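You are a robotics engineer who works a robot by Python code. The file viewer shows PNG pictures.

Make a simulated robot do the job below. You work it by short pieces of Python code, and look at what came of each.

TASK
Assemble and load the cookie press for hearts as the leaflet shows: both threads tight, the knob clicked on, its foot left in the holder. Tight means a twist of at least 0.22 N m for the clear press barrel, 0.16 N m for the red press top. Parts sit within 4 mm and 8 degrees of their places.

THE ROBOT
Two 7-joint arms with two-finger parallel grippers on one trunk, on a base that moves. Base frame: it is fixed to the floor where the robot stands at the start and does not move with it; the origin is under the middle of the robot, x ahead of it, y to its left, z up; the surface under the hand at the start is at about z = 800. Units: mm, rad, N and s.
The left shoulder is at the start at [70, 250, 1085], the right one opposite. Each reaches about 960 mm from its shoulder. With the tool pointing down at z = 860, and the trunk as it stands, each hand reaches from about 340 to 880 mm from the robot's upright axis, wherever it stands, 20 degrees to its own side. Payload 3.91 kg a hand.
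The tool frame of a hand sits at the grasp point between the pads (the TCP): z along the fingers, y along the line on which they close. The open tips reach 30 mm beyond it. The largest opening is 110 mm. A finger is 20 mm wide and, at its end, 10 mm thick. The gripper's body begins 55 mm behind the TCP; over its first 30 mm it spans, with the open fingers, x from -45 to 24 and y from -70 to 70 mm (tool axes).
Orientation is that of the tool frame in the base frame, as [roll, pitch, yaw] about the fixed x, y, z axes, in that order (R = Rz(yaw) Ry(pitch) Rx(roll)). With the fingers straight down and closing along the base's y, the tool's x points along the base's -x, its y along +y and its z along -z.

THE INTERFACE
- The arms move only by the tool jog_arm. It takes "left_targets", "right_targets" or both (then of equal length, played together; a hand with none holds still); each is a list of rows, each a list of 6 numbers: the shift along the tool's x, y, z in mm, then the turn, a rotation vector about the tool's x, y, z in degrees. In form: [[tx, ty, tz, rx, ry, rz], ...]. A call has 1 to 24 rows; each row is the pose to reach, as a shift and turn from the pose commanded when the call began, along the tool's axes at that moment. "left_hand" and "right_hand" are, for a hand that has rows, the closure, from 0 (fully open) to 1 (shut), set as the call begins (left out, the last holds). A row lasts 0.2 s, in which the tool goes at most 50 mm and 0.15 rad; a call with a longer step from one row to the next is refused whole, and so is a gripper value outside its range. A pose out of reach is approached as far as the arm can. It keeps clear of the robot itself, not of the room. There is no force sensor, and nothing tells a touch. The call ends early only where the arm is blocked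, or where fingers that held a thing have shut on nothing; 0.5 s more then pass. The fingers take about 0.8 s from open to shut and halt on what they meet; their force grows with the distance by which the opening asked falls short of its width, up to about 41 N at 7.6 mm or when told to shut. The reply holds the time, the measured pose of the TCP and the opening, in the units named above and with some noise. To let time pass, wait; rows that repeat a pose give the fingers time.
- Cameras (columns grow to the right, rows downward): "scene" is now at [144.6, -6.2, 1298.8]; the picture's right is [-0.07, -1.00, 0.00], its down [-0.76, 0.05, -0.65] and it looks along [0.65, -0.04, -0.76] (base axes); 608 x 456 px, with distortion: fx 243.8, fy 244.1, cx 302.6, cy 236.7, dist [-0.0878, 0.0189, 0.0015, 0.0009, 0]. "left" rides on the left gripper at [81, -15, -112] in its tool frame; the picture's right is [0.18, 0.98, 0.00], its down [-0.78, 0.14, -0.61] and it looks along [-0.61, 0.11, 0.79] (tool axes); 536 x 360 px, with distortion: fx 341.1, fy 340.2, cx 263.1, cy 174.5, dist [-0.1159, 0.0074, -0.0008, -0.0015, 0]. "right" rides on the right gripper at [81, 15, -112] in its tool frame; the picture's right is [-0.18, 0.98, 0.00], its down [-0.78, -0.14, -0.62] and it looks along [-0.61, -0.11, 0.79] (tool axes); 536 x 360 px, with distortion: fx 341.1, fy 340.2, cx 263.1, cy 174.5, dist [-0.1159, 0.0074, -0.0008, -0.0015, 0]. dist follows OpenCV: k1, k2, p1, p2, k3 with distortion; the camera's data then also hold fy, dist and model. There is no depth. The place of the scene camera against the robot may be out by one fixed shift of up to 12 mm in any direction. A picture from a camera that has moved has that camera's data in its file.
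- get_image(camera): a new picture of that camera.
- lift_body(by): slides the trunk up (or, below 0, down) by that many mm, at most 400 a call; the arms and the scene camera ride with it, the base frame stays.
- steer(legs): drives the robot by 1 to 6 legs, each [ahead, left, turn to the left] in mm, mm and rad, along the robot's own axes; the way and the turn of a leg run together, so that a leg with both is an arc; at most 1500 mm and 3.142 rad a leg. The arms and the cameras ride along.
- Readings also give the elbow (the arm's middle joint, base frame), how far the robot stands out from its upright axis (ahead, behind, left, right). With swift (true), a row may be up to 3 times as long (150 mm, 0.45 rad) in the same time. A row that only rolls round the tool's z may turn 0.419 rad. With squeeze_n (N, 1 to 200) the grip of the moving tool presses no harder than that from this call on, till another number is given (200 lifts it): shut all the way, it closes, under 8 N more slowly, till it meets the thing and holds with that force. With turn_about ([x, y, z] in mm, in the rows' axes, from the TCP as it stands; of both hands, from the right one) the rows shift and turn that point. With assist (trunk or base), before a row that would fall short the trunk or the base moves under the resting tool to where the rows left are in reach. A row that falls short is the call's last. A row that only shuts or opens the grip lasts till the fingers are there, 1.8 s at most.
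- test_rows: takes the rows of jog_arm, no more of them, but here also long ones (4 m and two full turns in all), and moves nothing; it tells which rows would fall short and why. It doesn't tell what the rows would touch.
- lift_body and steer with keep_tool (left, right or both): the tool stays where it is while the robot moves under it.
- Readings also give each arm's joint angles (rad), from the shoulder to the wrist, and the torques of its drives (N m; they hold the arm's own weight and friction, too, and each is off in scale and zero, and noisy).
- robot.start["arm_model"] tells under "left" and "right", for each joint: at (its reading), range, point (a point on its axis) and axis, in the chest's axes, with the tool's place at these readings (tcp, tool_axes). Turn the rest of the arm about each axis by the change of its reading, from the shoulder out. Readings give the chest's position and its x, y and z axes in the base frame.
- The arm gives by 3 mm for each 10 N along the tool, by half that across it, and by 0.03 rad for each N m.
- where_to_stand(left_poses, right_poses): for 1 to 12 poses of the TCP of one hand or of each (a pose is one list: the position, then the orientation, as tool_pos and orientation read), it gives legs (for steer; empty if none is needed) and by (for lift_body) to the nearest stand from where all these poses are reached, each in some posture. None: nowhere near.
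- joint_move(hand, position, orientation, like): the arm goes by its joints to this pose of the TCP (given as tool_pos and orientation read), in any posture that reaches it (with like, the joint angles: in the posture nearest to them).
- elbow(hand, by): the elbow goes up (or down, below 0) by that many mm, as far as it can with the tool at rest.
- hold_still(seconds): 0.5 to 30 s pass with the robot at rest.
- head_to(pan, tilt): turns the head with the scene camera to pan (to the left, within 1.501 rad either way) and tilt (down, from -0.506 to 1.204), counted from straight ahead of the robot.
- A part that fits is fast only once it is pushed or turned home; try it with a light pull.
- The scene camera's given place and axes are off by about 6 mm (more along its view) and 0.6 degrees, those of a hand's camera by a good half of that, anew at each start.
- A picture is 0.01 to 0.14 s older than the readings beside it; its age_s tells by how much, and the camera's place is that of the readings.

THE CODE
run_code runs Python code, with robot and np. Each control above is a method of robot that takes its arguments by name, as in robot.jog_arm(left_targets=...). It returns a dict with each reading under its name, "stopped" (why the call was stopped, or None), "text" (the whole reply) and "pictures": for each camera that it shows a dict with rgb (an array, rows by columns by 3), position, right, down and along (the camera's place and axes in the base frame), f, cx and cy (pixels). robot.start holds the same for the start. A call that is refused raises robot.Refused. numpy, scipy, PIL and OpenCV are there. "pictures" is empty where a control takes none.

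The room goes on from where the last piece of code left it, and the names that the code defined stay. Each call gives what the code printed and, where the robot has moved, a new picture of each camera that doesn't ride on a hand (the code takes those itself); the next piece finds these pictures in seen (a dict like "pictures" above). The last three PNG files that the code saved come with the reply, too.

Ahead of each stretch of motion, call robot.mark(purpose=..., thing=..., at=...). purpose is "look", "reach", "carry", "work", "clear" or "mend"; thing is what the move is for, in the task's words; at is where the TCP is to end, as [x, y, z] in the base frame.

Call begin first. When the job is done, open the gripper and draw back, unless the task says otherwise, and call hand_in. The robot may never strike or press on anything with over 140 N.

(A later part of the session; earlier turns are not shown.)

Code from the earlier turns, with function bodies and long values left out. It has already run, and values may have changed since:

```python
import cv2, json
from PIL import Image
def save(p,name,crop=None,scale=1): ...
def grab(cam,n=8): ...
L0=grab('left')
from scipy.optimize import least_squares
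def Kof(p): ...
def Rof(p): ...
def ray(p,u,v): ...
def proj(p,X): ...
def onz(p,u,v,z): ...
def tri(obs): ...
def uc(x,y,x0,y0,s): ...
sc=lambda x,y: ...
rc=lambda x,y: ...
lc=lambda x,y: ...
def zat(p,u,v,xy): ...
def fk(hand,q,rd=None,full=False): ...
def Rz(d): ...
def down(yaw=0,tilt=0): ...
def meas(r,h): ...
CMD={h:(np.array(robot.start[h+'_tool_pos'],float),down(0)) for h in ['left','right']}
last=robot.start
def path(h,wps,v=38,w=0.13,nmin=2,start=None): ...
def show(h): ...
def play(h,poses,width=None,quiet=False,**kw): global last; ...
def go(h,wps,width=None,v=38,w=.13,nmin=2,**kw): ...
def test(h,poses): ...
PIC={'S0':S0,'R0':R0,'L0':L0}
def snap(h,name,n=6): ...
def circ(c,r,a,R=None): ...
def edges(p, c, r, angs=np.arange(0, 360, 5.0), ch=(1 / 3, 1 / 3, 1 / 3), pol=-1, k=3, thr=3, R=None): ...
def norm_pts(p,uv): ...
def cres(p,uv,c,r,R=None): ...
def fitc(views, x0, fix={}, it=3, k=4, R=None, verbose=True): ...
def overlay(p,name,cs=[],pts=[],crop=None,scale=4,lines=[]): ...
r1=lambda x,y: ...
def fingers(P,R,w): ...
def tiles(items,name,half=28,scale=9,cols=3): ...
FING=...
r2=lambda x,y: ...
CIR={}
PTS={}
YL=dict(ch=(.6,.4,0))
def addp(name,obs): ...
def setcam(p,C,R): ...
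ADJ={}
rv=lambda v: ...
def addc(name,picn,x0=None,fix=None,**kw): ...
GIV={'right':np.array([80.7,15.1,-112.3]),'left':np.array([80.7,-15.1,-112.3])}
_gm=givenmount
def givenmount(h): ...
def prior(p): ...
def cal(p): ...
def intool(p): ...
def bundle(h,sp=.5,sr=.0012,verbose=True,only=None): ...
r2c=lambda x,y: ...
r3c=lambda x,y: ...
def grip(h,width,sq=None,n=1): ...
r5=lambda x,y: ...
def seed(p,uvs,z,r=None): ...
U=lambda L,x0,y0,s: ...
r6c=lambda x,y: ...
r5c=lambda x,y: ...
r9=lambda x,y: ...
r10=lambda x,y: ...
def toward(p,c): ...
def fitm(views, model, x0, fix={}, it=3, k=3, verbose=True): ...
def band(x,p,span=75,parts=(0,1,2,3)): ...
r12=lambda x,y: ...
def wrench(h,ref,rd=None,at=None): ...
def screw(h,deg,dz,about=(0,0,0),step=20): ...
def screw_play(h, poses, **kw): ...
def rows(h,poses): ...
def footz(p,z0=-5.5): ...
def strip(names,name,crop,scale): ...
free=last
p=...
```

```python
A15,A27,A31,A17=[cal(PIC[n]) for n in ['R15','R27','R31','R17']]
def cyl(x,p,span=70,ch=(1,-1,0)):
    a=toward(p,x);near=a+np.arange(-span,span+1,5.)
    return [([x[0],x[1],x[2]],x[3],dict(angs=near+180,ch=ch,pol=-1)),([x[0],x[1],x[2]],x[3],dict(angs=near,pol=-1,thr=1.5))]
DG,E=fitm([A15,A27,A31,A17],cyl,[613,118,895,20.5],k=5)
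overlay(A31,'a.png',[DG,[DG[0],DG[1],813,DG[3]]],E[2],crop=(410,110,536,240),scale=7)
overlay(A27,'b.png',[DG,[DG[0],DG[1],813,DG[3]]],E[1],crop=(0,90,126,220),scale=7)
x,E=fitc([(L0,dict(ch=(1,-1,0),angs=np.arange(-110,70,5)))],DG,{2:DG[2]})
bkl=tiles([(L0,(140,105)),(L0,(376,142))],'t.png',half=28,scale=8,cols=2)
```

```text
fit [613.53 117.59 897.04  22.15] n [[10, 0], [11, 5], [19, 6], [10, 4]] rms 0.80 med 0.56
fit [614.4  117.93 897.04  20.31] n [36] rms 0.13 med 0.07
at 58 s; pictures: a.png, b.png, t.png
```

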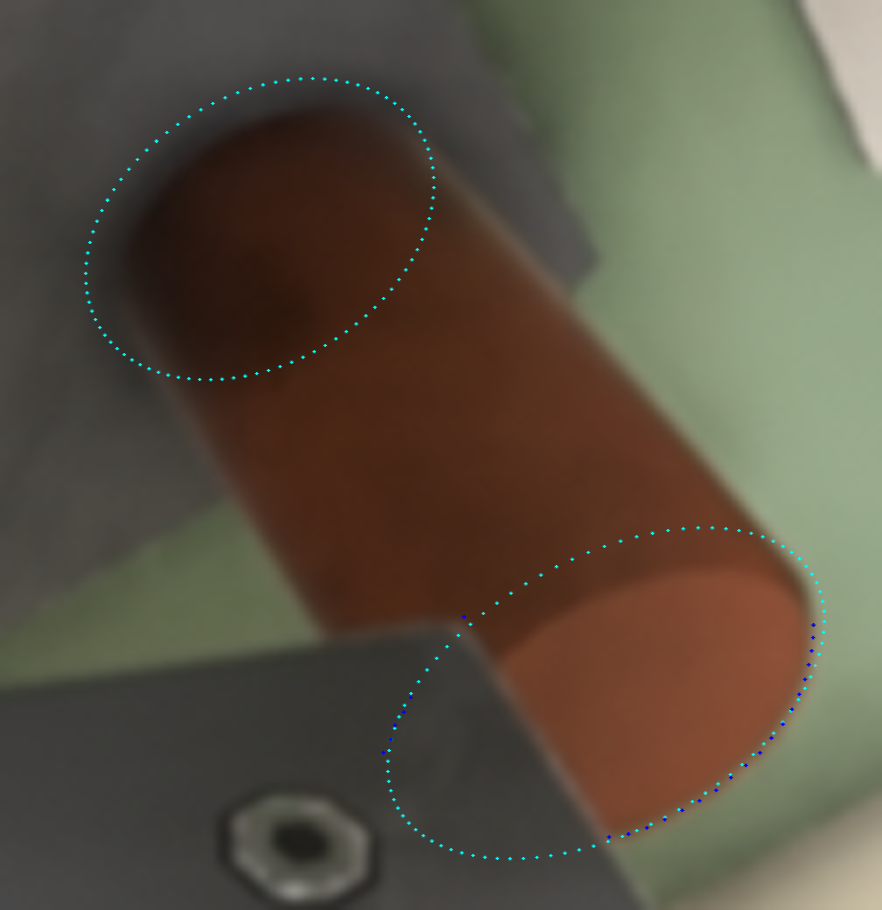

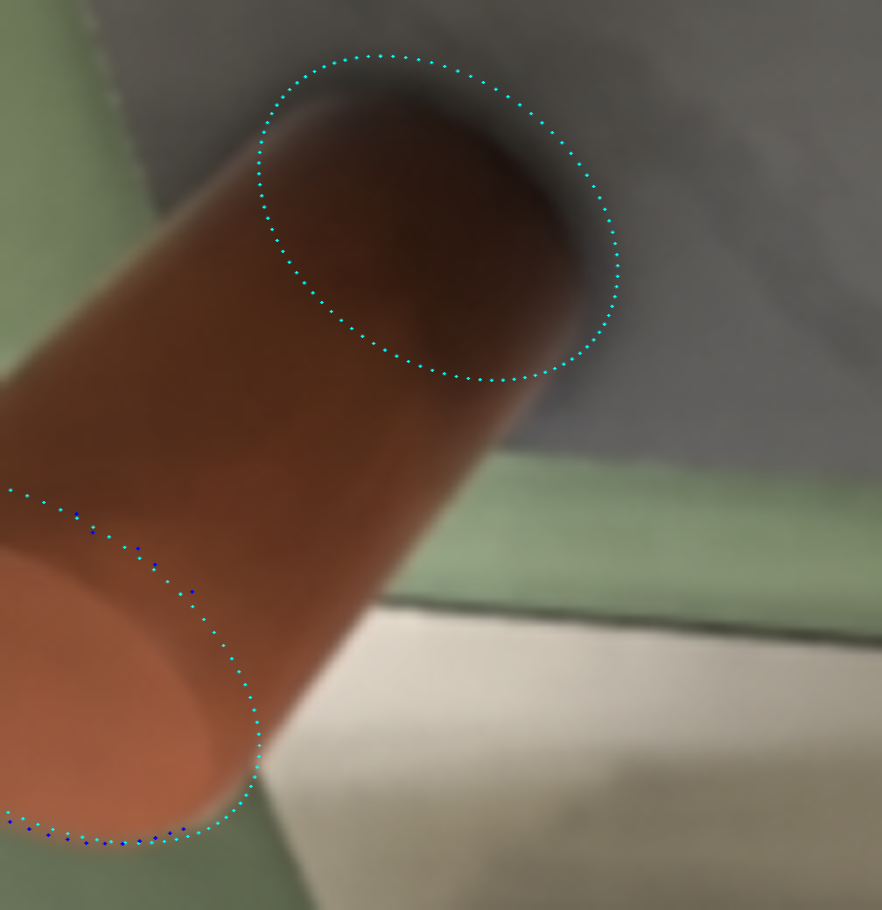

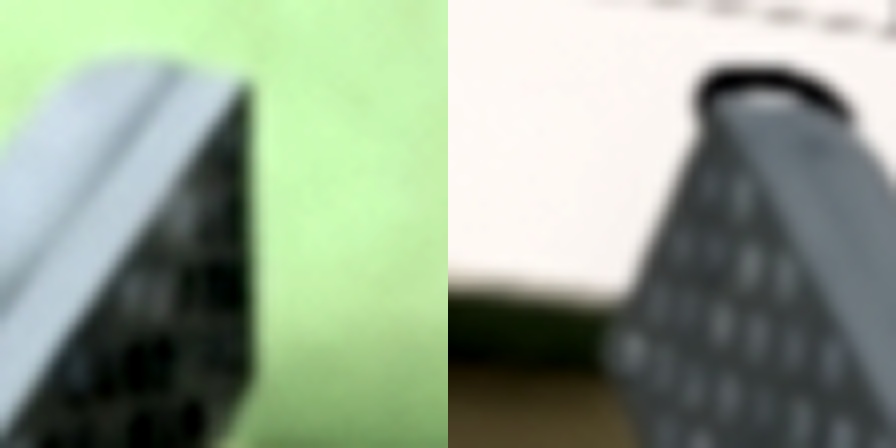

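```python
FING['left']=[(110,-1,1,bkl(251,79)),(110,-1,-1,bkl(258,375)),(110,1,1,bkl(711,106)),(110,1,-1,bkl(598,358))]
def play2(pl,pr,wl=None,wr=None,dry=False,**kw):
    global last
    n=max(len(pl),len(pr));pl=pl+[pl[-1]]*(n-len(pl));pr=pr+[pr[-1]]*(n-len(pr));assert n<=24,n
    a=dict(left_targets=rows('left',pl),right_targets=rows('right',pr))
    t=robot.test_rows(**a)['text'];print(n,t)
    if dry or not t.startswith('every row'): return False
    if wl is not None:a['left_hand']=1-wl/110
    if wr is not None:a['right_hand']=1-wr/110
    last=robot.jog_arm(**a,**kw);CMD['left']=pl[-1];CMD['right']=pr[-1];show('left');show('right')
    if last['stopped']:print(last['text'])
    return True
robot.mark(purpose='clear',thing='clear press barrel',at=[455,44,1010])
P,R=CMD['right']
play('right',[CMD['right']]+path('right',[([455,44,1010],None)],v=30),width=66)
R40=snap('right','R40');save(R40,'r.png',None,2.5)
pr=path('right',[([475,-40,1025],down(-15)),([540,-135,1025],down(0))])
pl=[CMD['left']]*1+path('left',[([606,128,1125],down(60)),([614,116,1085],down(90)),([614,116,1040],down(90))],w=.145)
robot.mark(purpose='reach',thing='dough',at=[615,118,918])
if play2(pl,pr,wl=62,wr=40,squeeze_n=200):
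    L1=snap('left','L1');save(L1,'l.png',None,2.5);R41=snap('right','R41');save(R41,'r2.png',None,2.5)
```

```text
right t 59.6 cmd [ 455.   44. 1010.] meas [ 455.4   44.  1011.3] dP [0.4 0.  1.3] dR(mrad,base) [ 3.89 -2.44 -2.09] w 66.3 stop None
   q [1.749, 0.237, -1.426, 1.854, -1.356, 1.696, -0.937] tau [22.98, -0.4, 9.88, -1.32, 0.05, -0.37, -0.27] chest z 1078.3
R40 cam in meas tool [  81.63   13.74 -111.54] in cmd tool [  81.26   13.61 -112.9 ]
15 every row is in reach
left t 63.7 cmd [ 614.  116. 1040.] meas [ 614.8  114.4 1043. ] dP [ 0.8 -1.6  3. ] dR(mrad,base) [-1.    0.59  0.8 ] w 61.5 stop None
   q [1.998, 0.49, -1.782, 1.552, -1.199, 1.576, -0.548] tau [25.46, 0.81, 9.36, -4.3, -0.07, -0.09, 0.06] chest z 1077.9
right t 63.7 cmd [ 540. -135. 1025.] meas [ 539.8 -134.5 1025.9] dP [-0.2  0.5  0.9] dR(mrad,base) [-4.59 -0.    1.59] w 40.4 stop None
   q [1.745, 0.628, -1.424, 1.838, -1.37, 1.775, -1.902] tau [22.74, -2.13, 9.55, -0.82, -0.11, -0.44, -0.2] chest z 1077.9
L1 cam in meas tool [  81.12  -15.87 -110.03] in cmd tool [  82.6  -16.8 -113.1]
R41 cam in meas tool [  79.68   13.81 -112.46] in cmd tool [  79.9   14.7 -113.3]
at 64 s; pictures: scene, r.png, l.png, r2.png
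```

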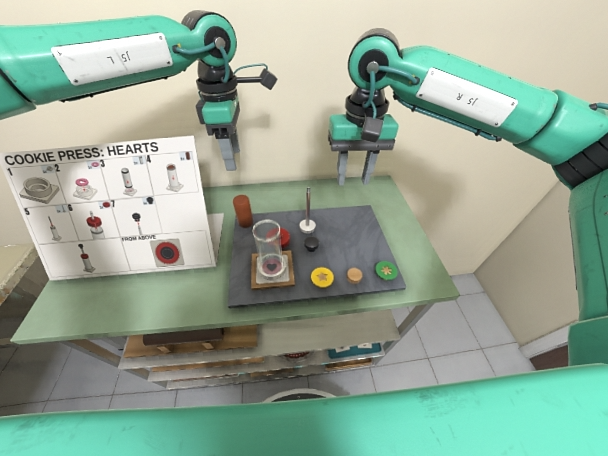

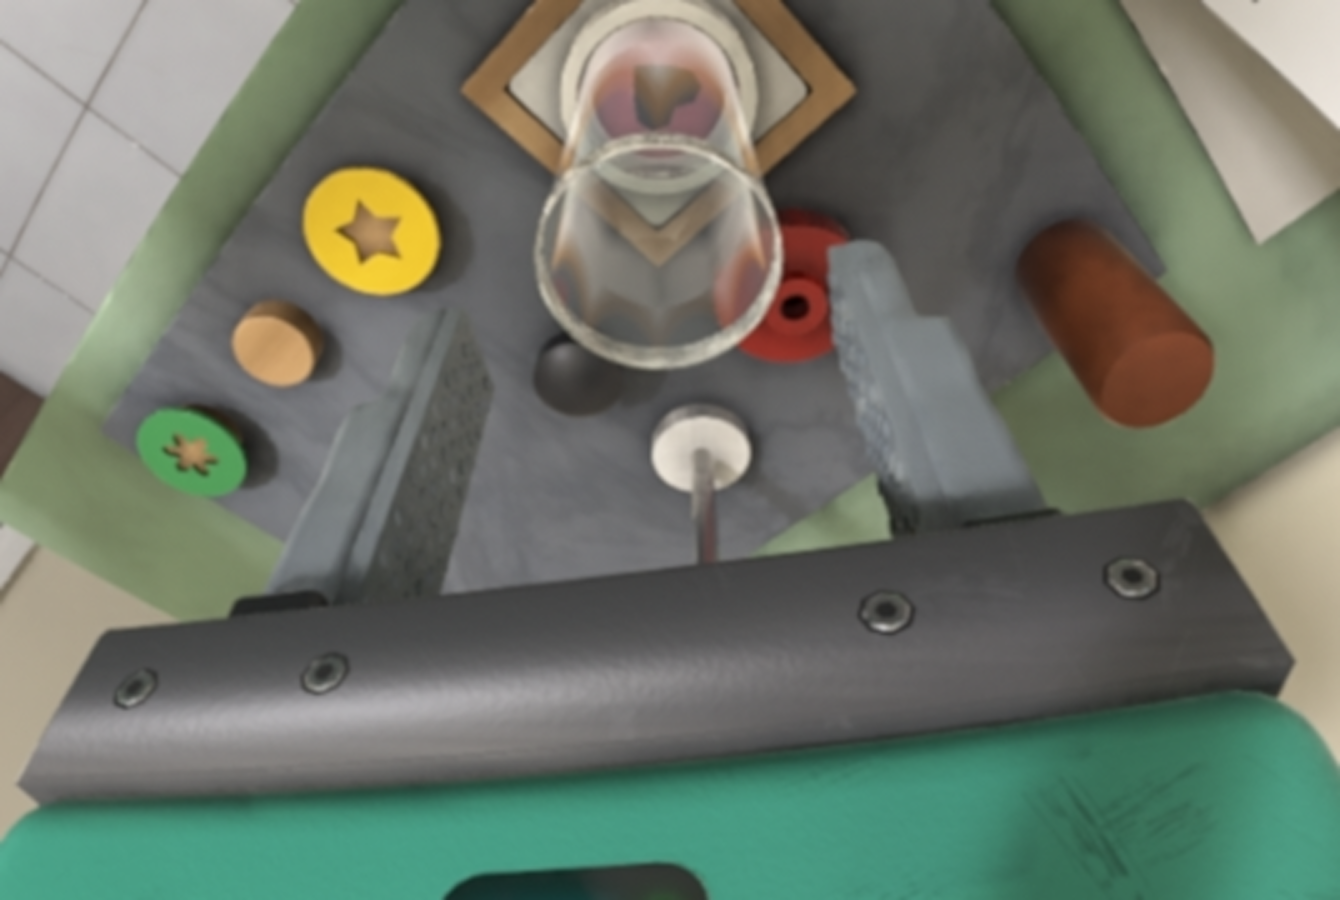

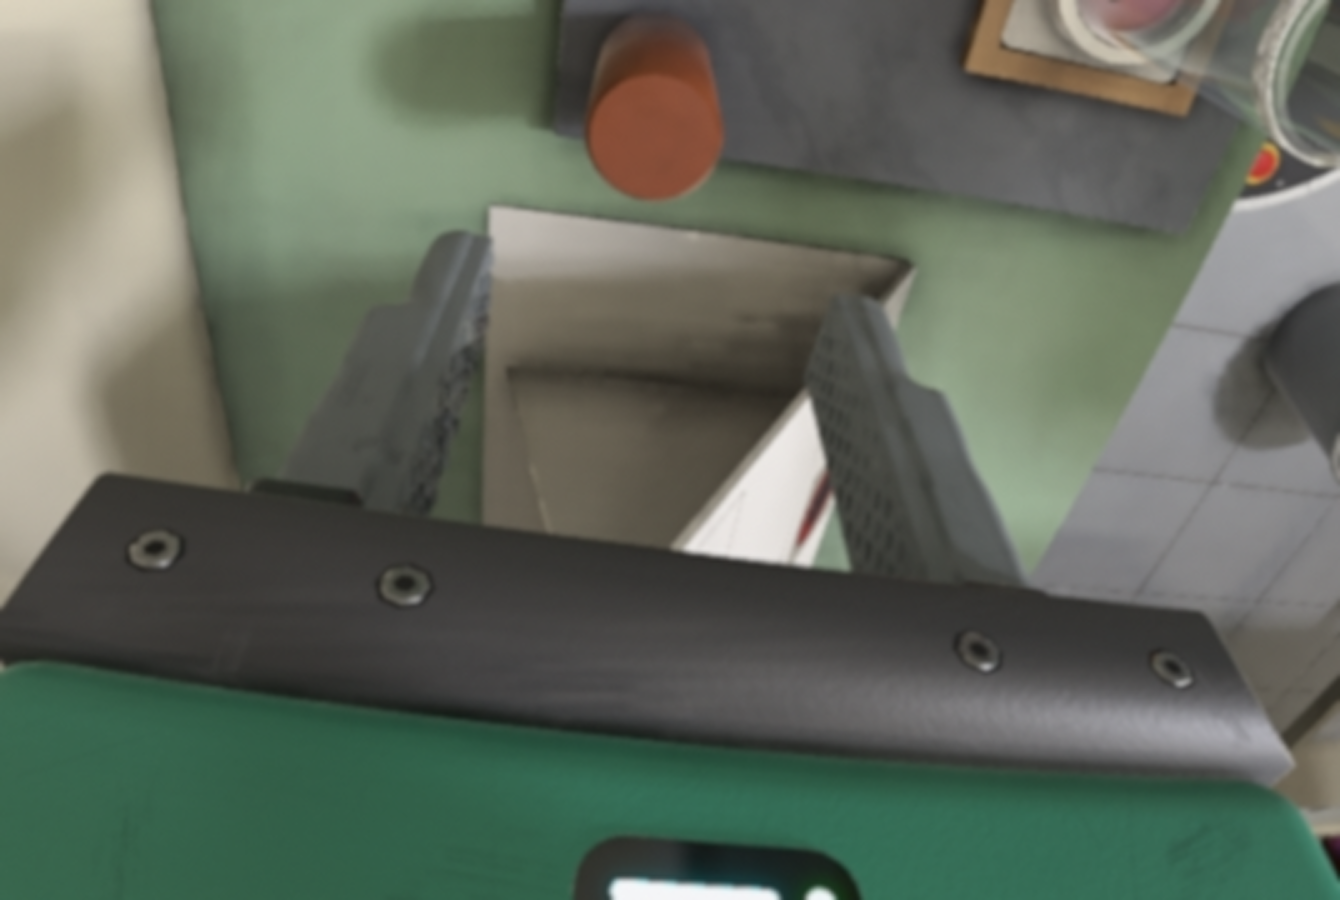

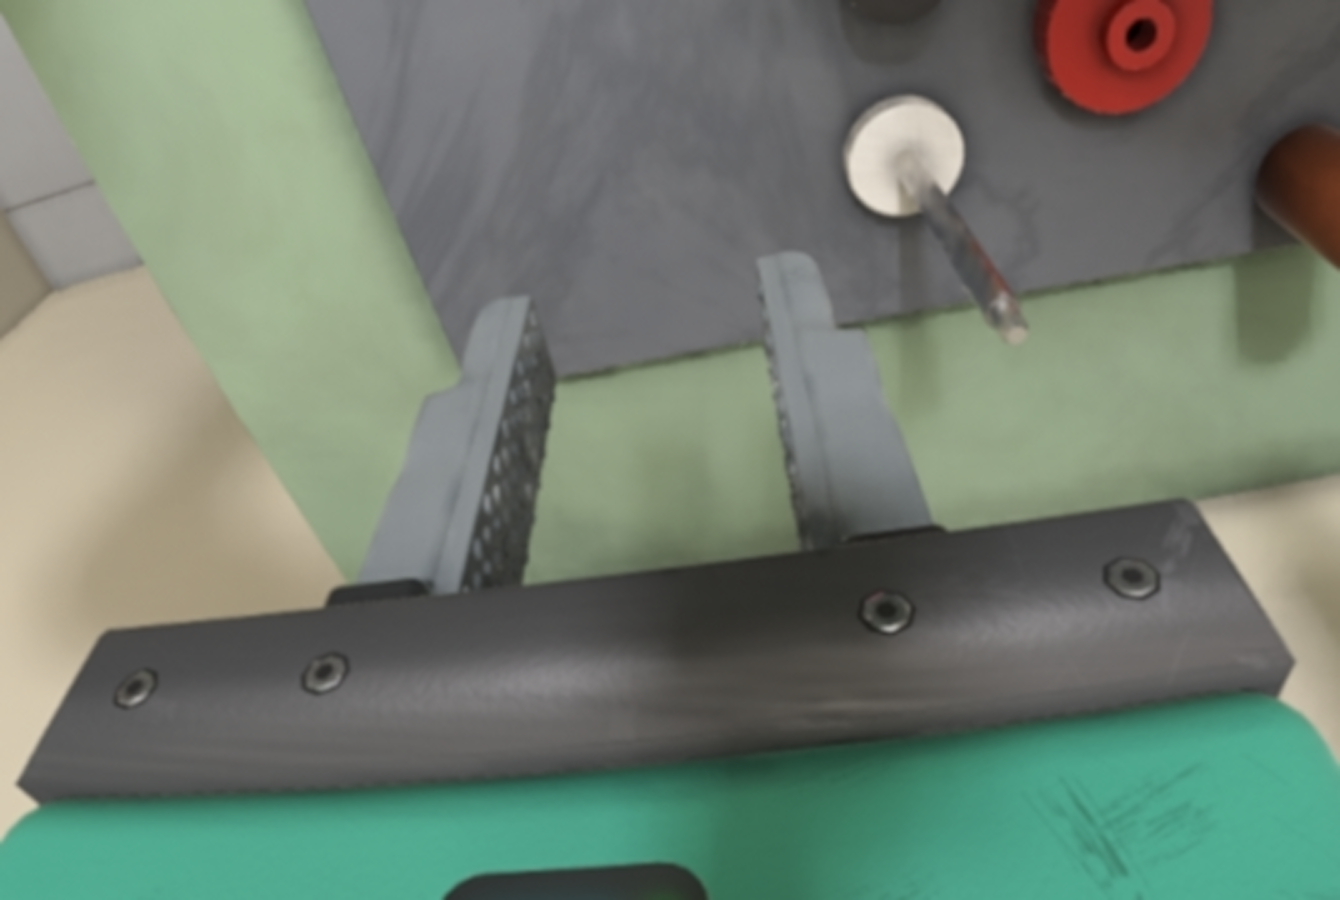

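```python
GIV['right']=_gm('right')[0];print(GIV['right'],_gm('left')[0]);GIV['left']=np.array([80.8,-15.2,-111.8])
r40=lambda x,y:(R40,)+uc(x,y,0,0,2.5);r41=lambda x,y:(R41,)+uc(x,y,0,0,2.5);l1=lambda x,y:(L1,)+uc(x,y,0,0,2.5)
addc('yellow','R40',k=3,**YL);addc('piston','R40',k=3,angs=np.arange(180,470,5)[np.abs(np.arange(180,470,5)-322)>25],ch=(.3,.3,.4));addc('piston','R41',k=3,angs=np.arange(60,360,5),ch=(.3,.3,.4))
addp('redhole',[r40(795,306),r41(1141,35)]);addp('rodtip',[r41(1016,334)]);addp('hc2',[r40(460,90)]);addp('hc3',[r40(858,90)])
bundle('right',verbose=False,only=['piston','redhole','footi','rodtip','hc3'])
BT,E=fitm([ADJ['R40']],lambda x,p:band(x,p,85,(0,2)),[455,44,954,3.72,25.94,25.08],{3:3.72,4:25.94,5:25.08})
overlay(ADJ['R40'],'r.png',[[BT[0],BT[1],BT[2]+4.8,22.4]],E[0],crop=(190,20,340,170),scale=7)
cylf=lambda x,p:[([x[0],x[1],x[2]],x[3],dict(angs=toward(p,x)+180+np.arange(-70,71,5.),ch=(1,-1,0),pol=-1)),([x[0],x[1],x[2]],x[3],dict(angs=toward(p,x)+np.arange(-70,71,5.),pol=-1,ch=(1,0,0),thr=1.5))]
X,e=tri([(ADJ['R40'],)+r40(1158,378)[1:],l1(655,136)]);print(X,e)
DG,E=fitm([ADJ['R40'],L1,L0],cylf,np.r_[X,19.5],k=3)
CIR['dough']={'x':DG,'obs':{}}
for n in ['L0','L1']:
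    x,E=fitm([PIC[n]],cylf,DG,{2:DG[2]},k=3);CIR['dough']['obs'][n]=np.vstack([e for e in E[0] if len(e)])
addp('lfoot',[lc(525,125),l1(488,205)])
bundle('left')
print(tri([(ADJ['R40'],)+r40(1260,246)[1:],(ADJ['L1'],)+l1(488,205)[1:]]),onz(ADJ['L1'],*l1(964,73)[1:],PTS['hc3']['x'][2]))
```

```text
[  80.91   14.86 -112.78] [  80.67  -15.81 -110.3 ]
fit [420.87 -66.62 830.43  25.18] n [72] rms 0.14 med 0.07
fit [585.73 -48.4  824.84  21.81] n [48] rms 0.15 med 0.06
fit [585.28 -49.1  824.84  21.81] n [58] rms 0.44 med 0.09
redhole [545.79  30.73 840.99] [1.32, 0.63, 0.35, 0.23, 1.62, 1.33, 0.16]
rodtip [586.3  -48.7  950.85] [0.64, 0.41, 0.46]
hc2 [408.52  -5.68 824.41] [0.16, 0.78, 0.76]
hc3 [499.78  95.02 826.86] [0.48, 0.36, 0.75]
true [  78.83   16.2  -108.61] +- [0.29 0.28 0.28] rot [ 3.4   1.71 -0.85] +- [1.34 1.56 1.38] halfw 9.37 cost 148.9 854
R40 [-0.22 -0.26  0.   -0.13 -0.03 -0.3 ] tool [ 454.53   43.41 1010.68] -cmd [-0.47 -0.59  0.68]
R41 [ 0.28  0.33 -0.21  0.04 -0.65  0.15] tool [ 540.68 -134.62 1025.51] -cmd [0.68 0.38 0.51]
footi [455.55  44.17 837.66  26.3 ] +- [0.33 0.28 0.59 0.07]
piston [585.63 -48.75 824.99  21.73] +- [0.38 0.3  0.56 0.05]
redhole [546.56  30.61 837.11]
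hc3 [501.16  94.61 822.66]
rodtip [587.2  -47.83 947.14]
fit [455.71  44.35 953.11   3.72  25.94  25.08] n [[35, 43]] rms 0.46 med 0.14
[617.09 118.5  895.33] [1.27, 1.27]
fit [616.73 117.89 897.    19.49] n [[29, 27], [29, 25], [29, 26]] rms 0.75 med 0.54
fit [615.29 117.44 897.    19.56] n [[29, 26]] rms 0.36 med 0.14
fit [617.07 117.78 897.    19.58] n [[29, 24]] rms 0.32 med 0.17
lfoot [678.55 194.38 790.62] [1.2, 1.2]
true [  77.68  -13.65 -109.25] +- [0.62 0.59 0.42] rot [ 2.97  1.04 -4.86] +- [2.83 4.03 2.51] halfw 9.41 cost 17.4 93
L0 [-0.31 -0.09 -0.2   0.    0.32 -0.16] tool [ 594.67  180.97 1145.38] -cmd [0. 0. 0.]
L1 [ 0.31  0.09  0.2   0.16 -0.13  0.03] tool [ 615.47  114.34 1042.31] -cmd [ 1.47 -1.66  2.31]
dough [615.96 119.06 900.69  19.23] +- [0.54 0.54 2.19 0.14]
lfoot [676.67 194.38 797.32]
(array([676.49, 192.97, 800.9 ]), [0.04, 0.04]) [501.72  95.92 822.66]
at 64 s; pictures: r.png
```

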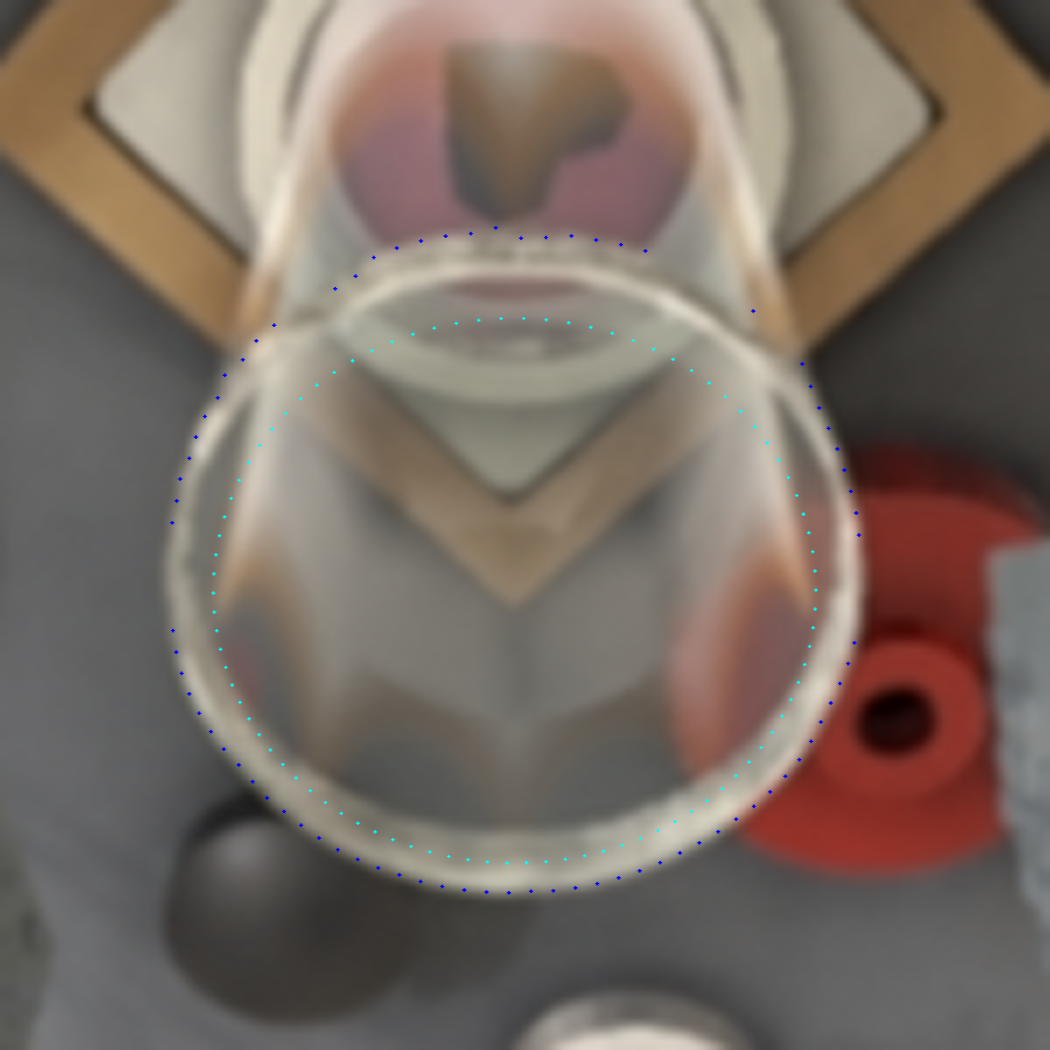

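```python
def leafclear(h='left'):
    P,T,A,Pt=fk(h,last[h+'_joint angles'],last,True);e,w=Pt[3],Pt[5]
    seg=np.linspace(e,w,50);top=np.linspace([635.5,190,1059],[620,560,1059],50);side=np.linspace([635.5,190,1059],[487,185,801],50)
    print('forearm axis to leaflet',np.linalg.norm(seg[:,None]-np.vstack([top,side])[None],axis=2).min(),'elbow',e,'wrist',w)
leafclear()
go('left',[([615,119.5,955],None)],v=30);leafclear()
L2=snap('left','L2');save(L2,'l.png',None,2.5)
x,E=fitm([cal(L2)],cylf,CIR['dough']['x'],{3:CIR['dough']['x'][3]},k=4);CIR['dough']['obs']['L2']=np.vstack([e for e in E[0] if len(e)])
bundle('left')
save(grab('scene'),'s.png',(60,0,360,260),4)
```

```text
forearm axis to leaflet 184.7212740670235 elbow [ 402.18  421.59 1224.42] wrist [ 610.65  115.42 1234.13]
left t 64.9 cmd [615.  119.5 955. ] meas [613.5 117.8 954.8] dP [-1.5 -1.7 -0.2] dR(mrad,base) [-1.    0.59  0.8 ] w 61.5 stop None
   q [1.897, 0.511, -1.848, 1.623, -1.295, 1.445, -0.515] tau [25.7, 0.97, 9.73, -2.32, -0.1, 0.02, -0.08] chest z 1078.1
forearm axis to leaflet 110.55366966421767 elbow [ 412.24  429.55 1187.86] wrist [ 610.32  118.98 1147.72]
L2 cam in meas tool [  80.92  -16.67 -111.13] in cmd tool [  82.5  -15.3 -111. ]
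fit [615.23 120.46 895.91  19.23] n [[29, 19]] rms 0.51 med 0.17
true [  77.37  -14.39 -109.48] +- [0.55 0.55 0.4 ] rot [-0.75  3.33 -5.9 ] +- [2.59 3.43 2.55] halfw 9.40 cost 37.4 123
L0 [-0.89  0.19 -0.43  0.44  1.02 -0.24] tool [ 594.1   181.23 1145.16] -cmd [0. 0. 0.]
L1 [ 0.32  0.18 -0.28  0.1  -0.23  0.02] tool [ 615.49  114.44 1041.84] -cmd [ 1.49 -1.56  1.84]
L2 [ 0.39 -0.39  0.9   0.44  0.   -0.01] tool [614.6  117.33 955.35] -cmd [-0.4  -2.17  0.35]
dough [615.51 119.81 897.16  19.35] +- [0.42 0.5  1.5  0.11]
lfoot [676.65 196.23 791.51]
at 65 s; pictures: scene, l.png, s.png
```

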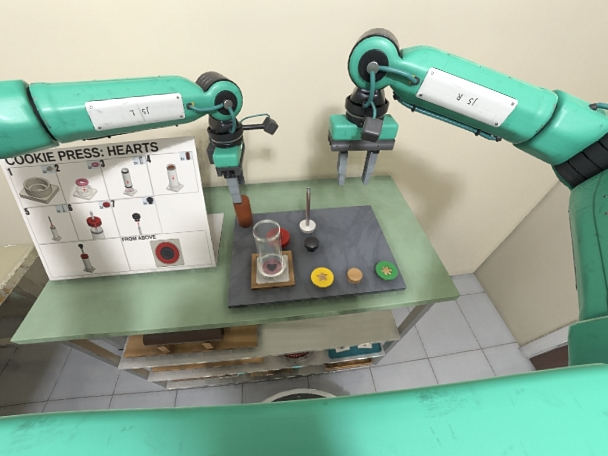

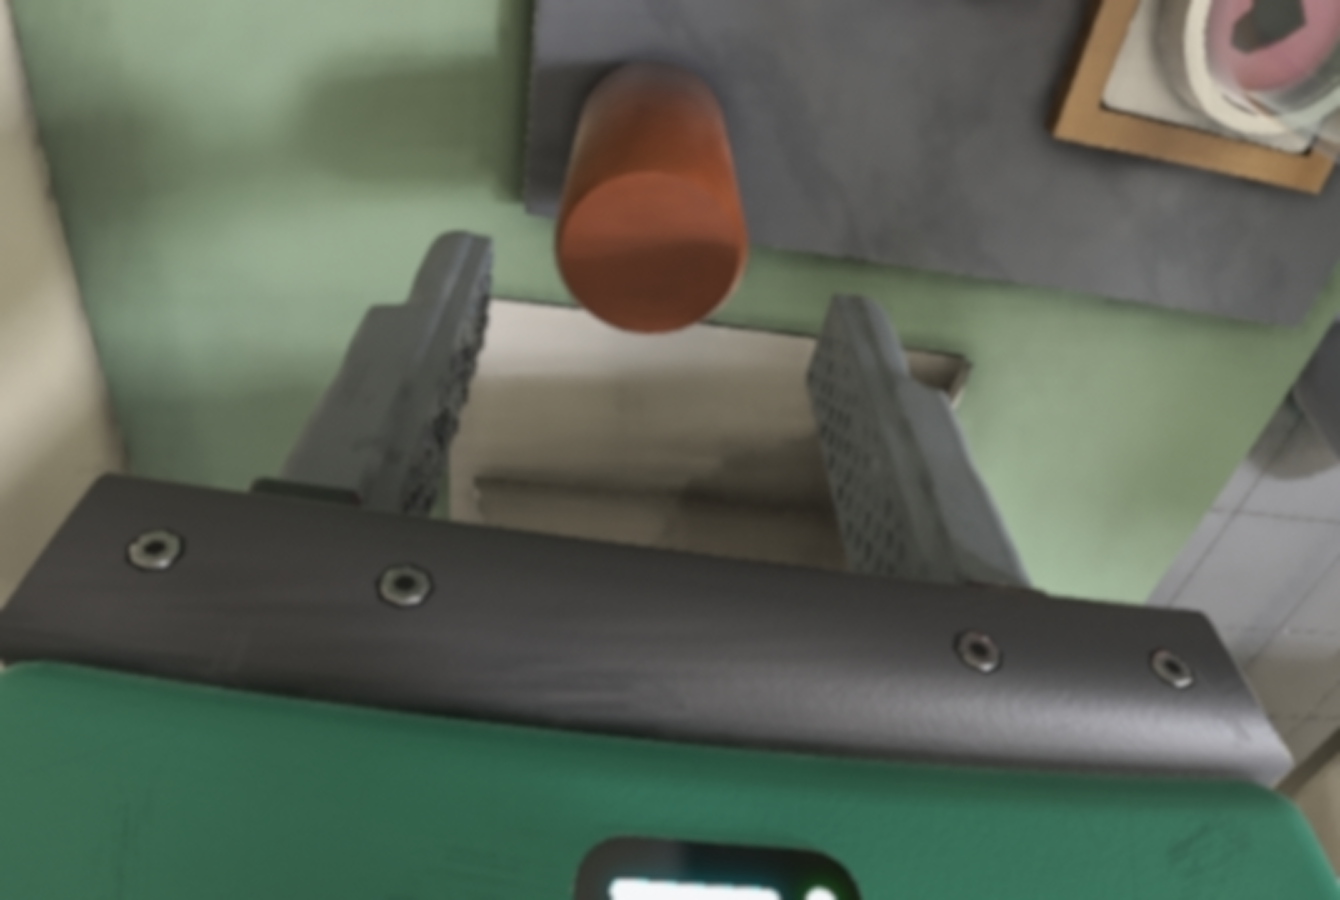

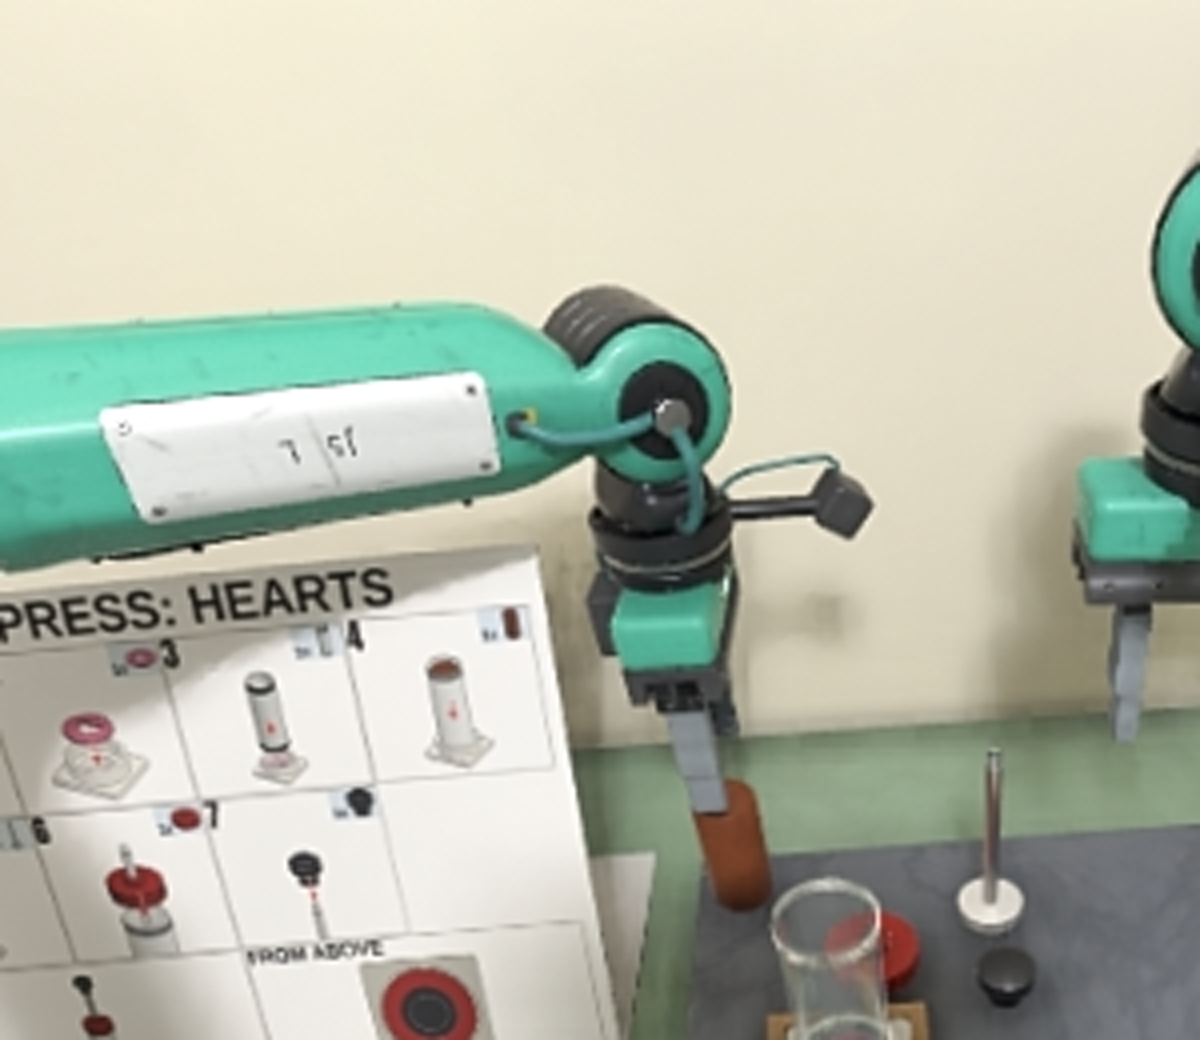

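```python
go('left',[([615.5,121.5,912.5],None)],v=25);leafclear()
grip('left',0,9)
L3=snap('left','L3');save(L3,'l.png',None,2.5)
dg,E=fitm([intool(L3)],cylf,[0,0,16,19.35],{3:19.35},k=4)
overlay(intool(L3),'l2.png',[dg,[dg[0],dg[1],dg[2]+85,19.35]],E[0],crop=(180,20,350,200),scale=6)
```

```text
left t 65.9 cmd [615.5 121.5 912.5] meas [613.1 119.7 913.5] dP [-2.4 -1.8  1. ] dR(mrad,base) [-1.    0.59  1.8 ] w 61.5 stop None
   q [1.84, 0.517, -1.873, 1.641, -1.349, 1.393, -0.501] tau [26.38, -0.42, 9.61, -2.26, 0.04, -0.18, -0.05] chest z 1078.1
forearm axis to leaflet 79.44982395310639 elbow [ 416.83  431.82 1167.56] wrist [ 609.58  121.34 1106.29]
left t 67.7 cmd [615.5 121.5 912.5] meas [613.5 119.3 913.8] dP [-2.  -2.2  1.3] dR(mrad,base) [1.   2.59 0.8 ] w 41.5 stop None
   q [1.84, 0.515, -1.871, 1.637, -1.347, 1.395, -0.503] tau [26.12, -0.74, 10.15, -2.14, -0.02, 0.03, -0.03] chest z 1078.0
L3 cam in meas tool [  80.1   -14.45 -111.62] in cmd tool [  82.4  -12.8 -112.8]
fit [-1.98  0.47 19.46 19.35] n [[29, 17]] rms 0.30 med 0.15
at 68 s; pictures: scene, l.png, l2.png
```

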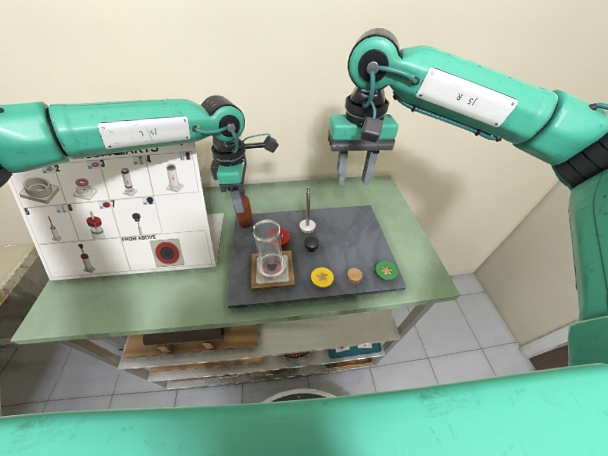

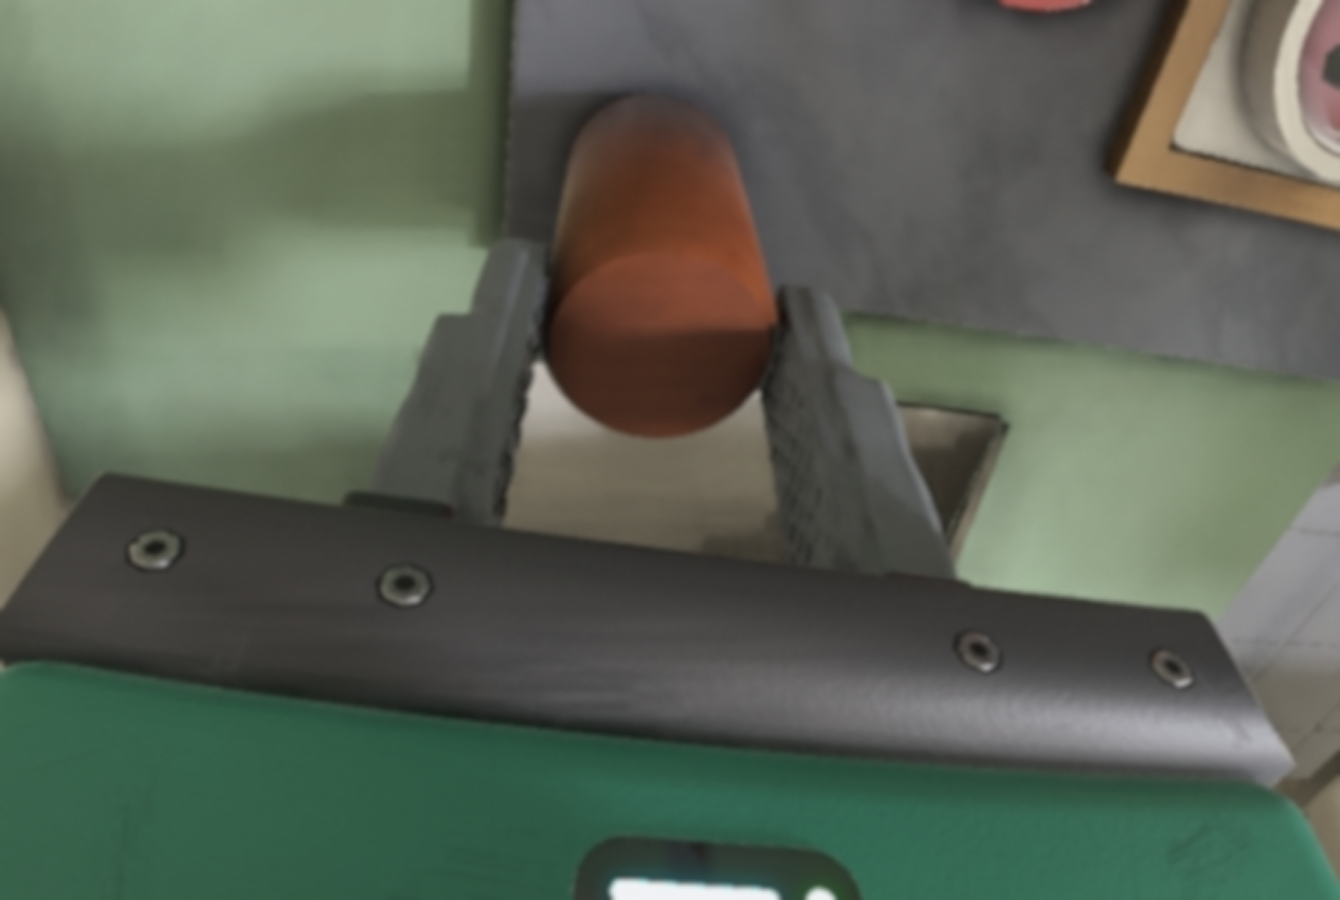

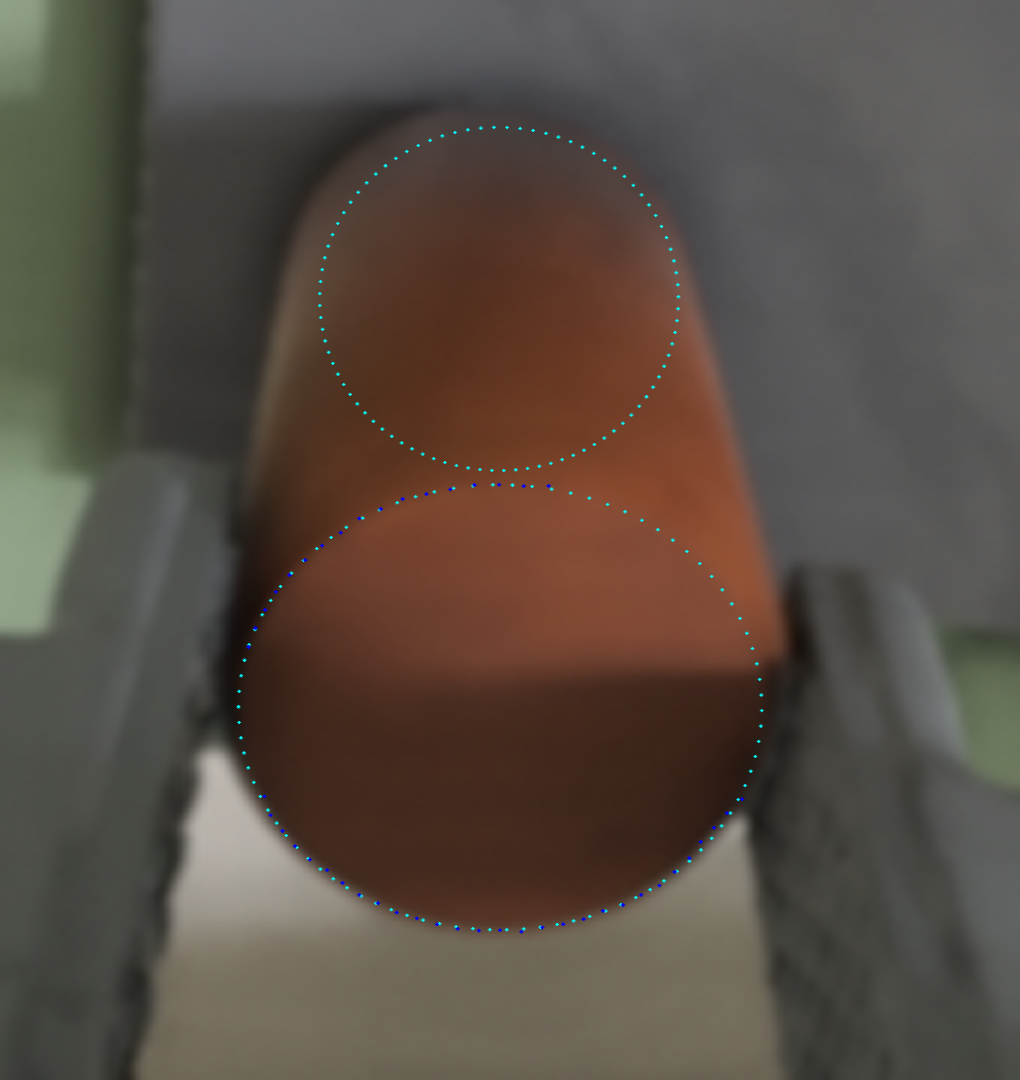

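```python
ps=path('left',[([612,116,965],None),([570,92,1055],down(84)),([485,56,1085],down(66)),([456.8,44.8,1066],down(60))])
t=robot.test_rows(left_targets=rows('left',ps));print(len(ps),t['text'])
if t['text'].startswith('every row'):
    robot.mark(purpose='carry',thing='dough',at=[456,44,990])
    play('left',ps)
    L4=snap('left','L4');save(L4,'l.png',None,2.5);save(L4,'l2.png',(190,10,340,190),6)
    dg,E=fitm([intool(L4)],cylf,dg,{3:19.35},k=3)
```

```text
9 every row is in reach
left t 70.0 cmd [ 456.8   44.8 1066. ] meas [ 457.6   44.7 1068.1] dP [ 0.8 -0.1  2.1] dR(mrad,base) [ 3.17 -2.51  3.39] w 41.3 stop None
   q [2.073, 0.461, -1.639, 1.939, -1.101, 1.56, -0.632] tau [21.83, -0.36, 8.69, -4.89, 0.15, -0.14, 0.06] chest z 1079.5
L4 cam in meas tool [  81.96  -14.54 -111.32] in cmd tool [  82.04  -15.5  -113.1 ]
fit [-1.96  0.35 19.44 19.35] n [[29, 13]] rms 0.44 med 0.34
at 70 s; pictures: scene, l.png, l2.png
```

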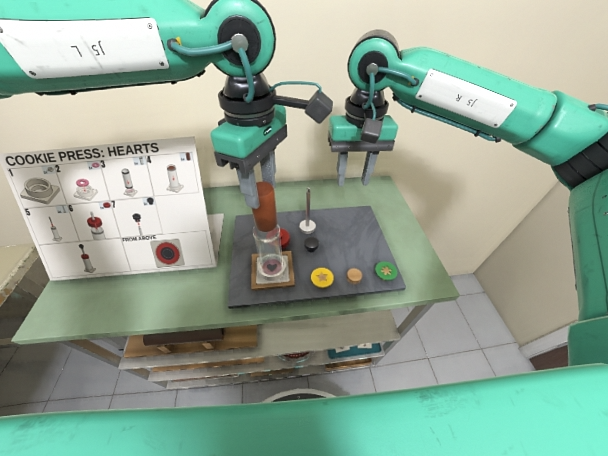

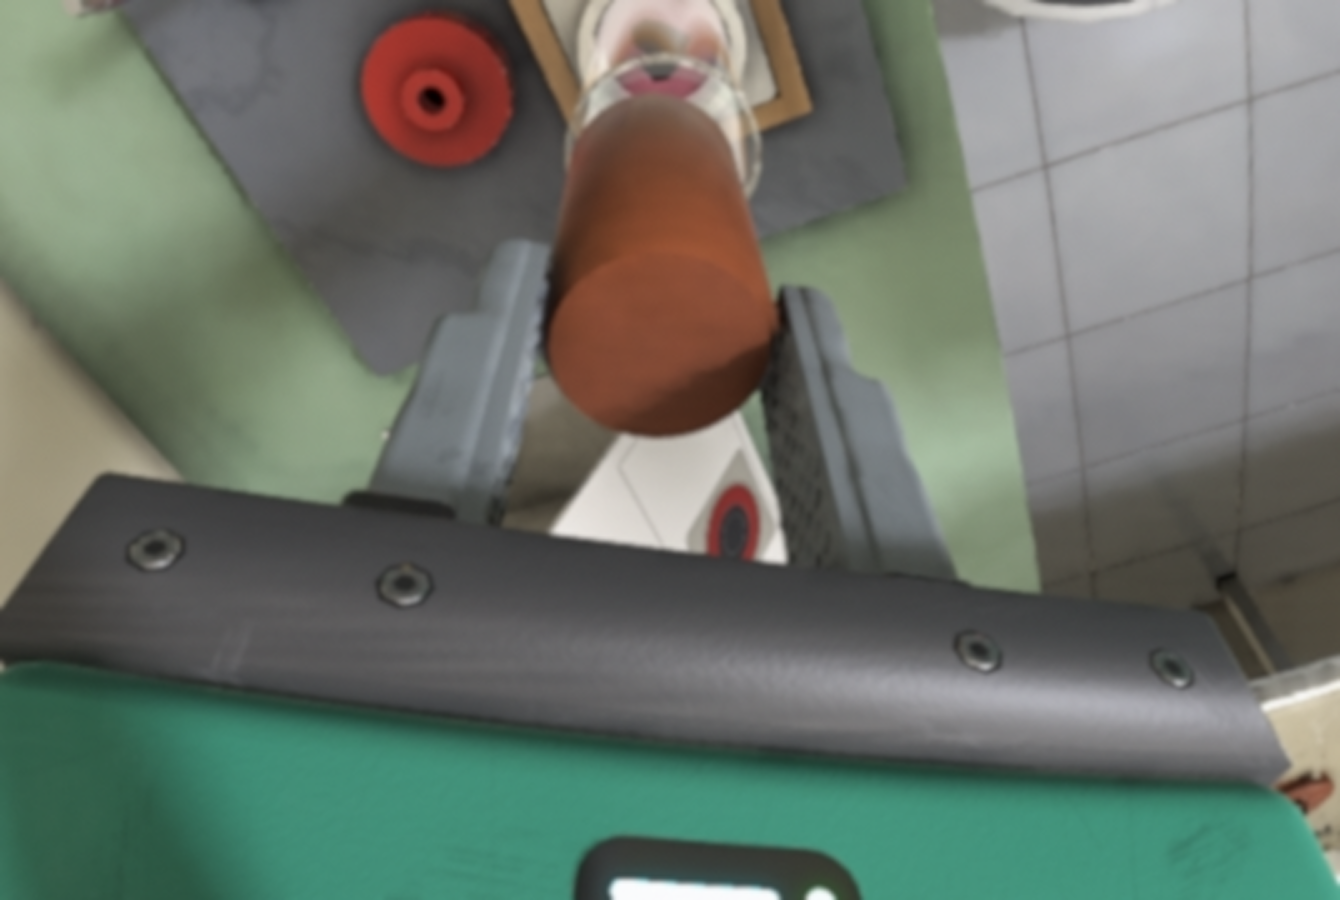

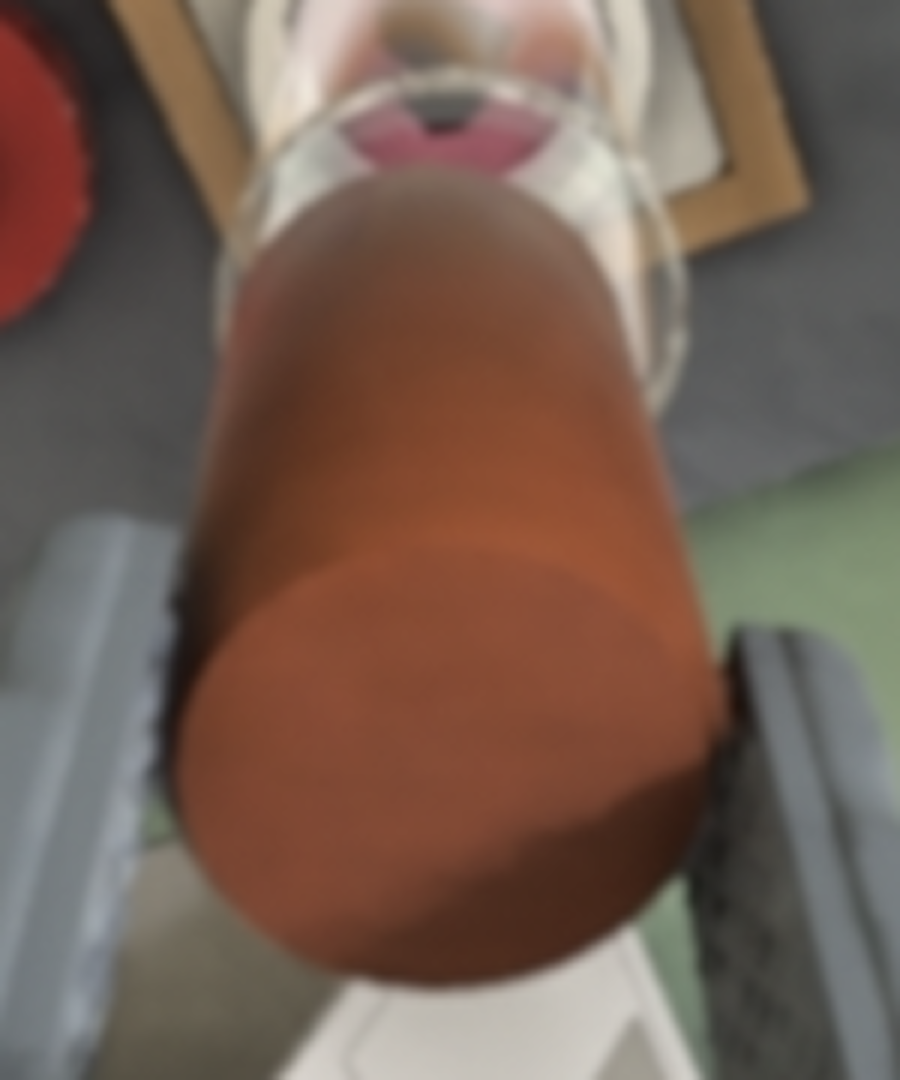

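```python
T=intool(L4);P,R=prior(L4);print(P,R[:,2]*1000,'barrel expected',R.T@(np.array([455.6,44.3,953.2])-P))
zb=P[2]-953.2
# ridge of the thread band, marked by hand
pts=np.array([onz(T,u,v,zb)[:2] for u,v in U([(220,330),(224,270),(262,178),(330,105),(450,74),(560,103),(640,175),(678,260),(680,330),(657,405)],190,10,6)])
s=least_squares(lambda c:np.linalg.norm(pts-c[:2],axis=1)-c[2],[0,0,25.5]);print('band',s.x,s.fun)
fo,Ef=fitc([(T,dict(angs=np.r_[np.arange(-120,-70,3),np.arange(50,100,3)]))],[0,2,P[2]-838,31.8],{2:P[2]-838},k=2)
for zz in [95,100]:
    db,E=fitc([(T,dict(angs=np.arange(-75,56,3),pol=1,ch=(0,0,1)))],[-1.5,.3,zz,21],{2:zz},k=2)
overlay(T,'l2.png',[db,[s.x[0],s.x[1],zb,s.x[2]],fo],E+Ef,crop=(190,0,340,120),scale=8)
```

```text
[ 457.01   44.32 1067.82] [   1.97    2.51 -999.99] barrel expected [  1.08   1.26 114.62]
band [ 0.59  1.43 25.74] [ 0.21 -0.22 -0.4   0.39  0.22 -0.04 -0.25 -0.06 -0.02  0.17]
fit [  0.74   1.59 229.82  31.99] n [34] rms 0.17 med 0.10
fit [ 1.11  1.04 95.   19.09] n [43] rms 0.99 med 0.66
fit [  0.76   1.71 100.    18.4 ] n [41] rms 0.84 med 0.51
at 70 s; pictures: l2.png
```

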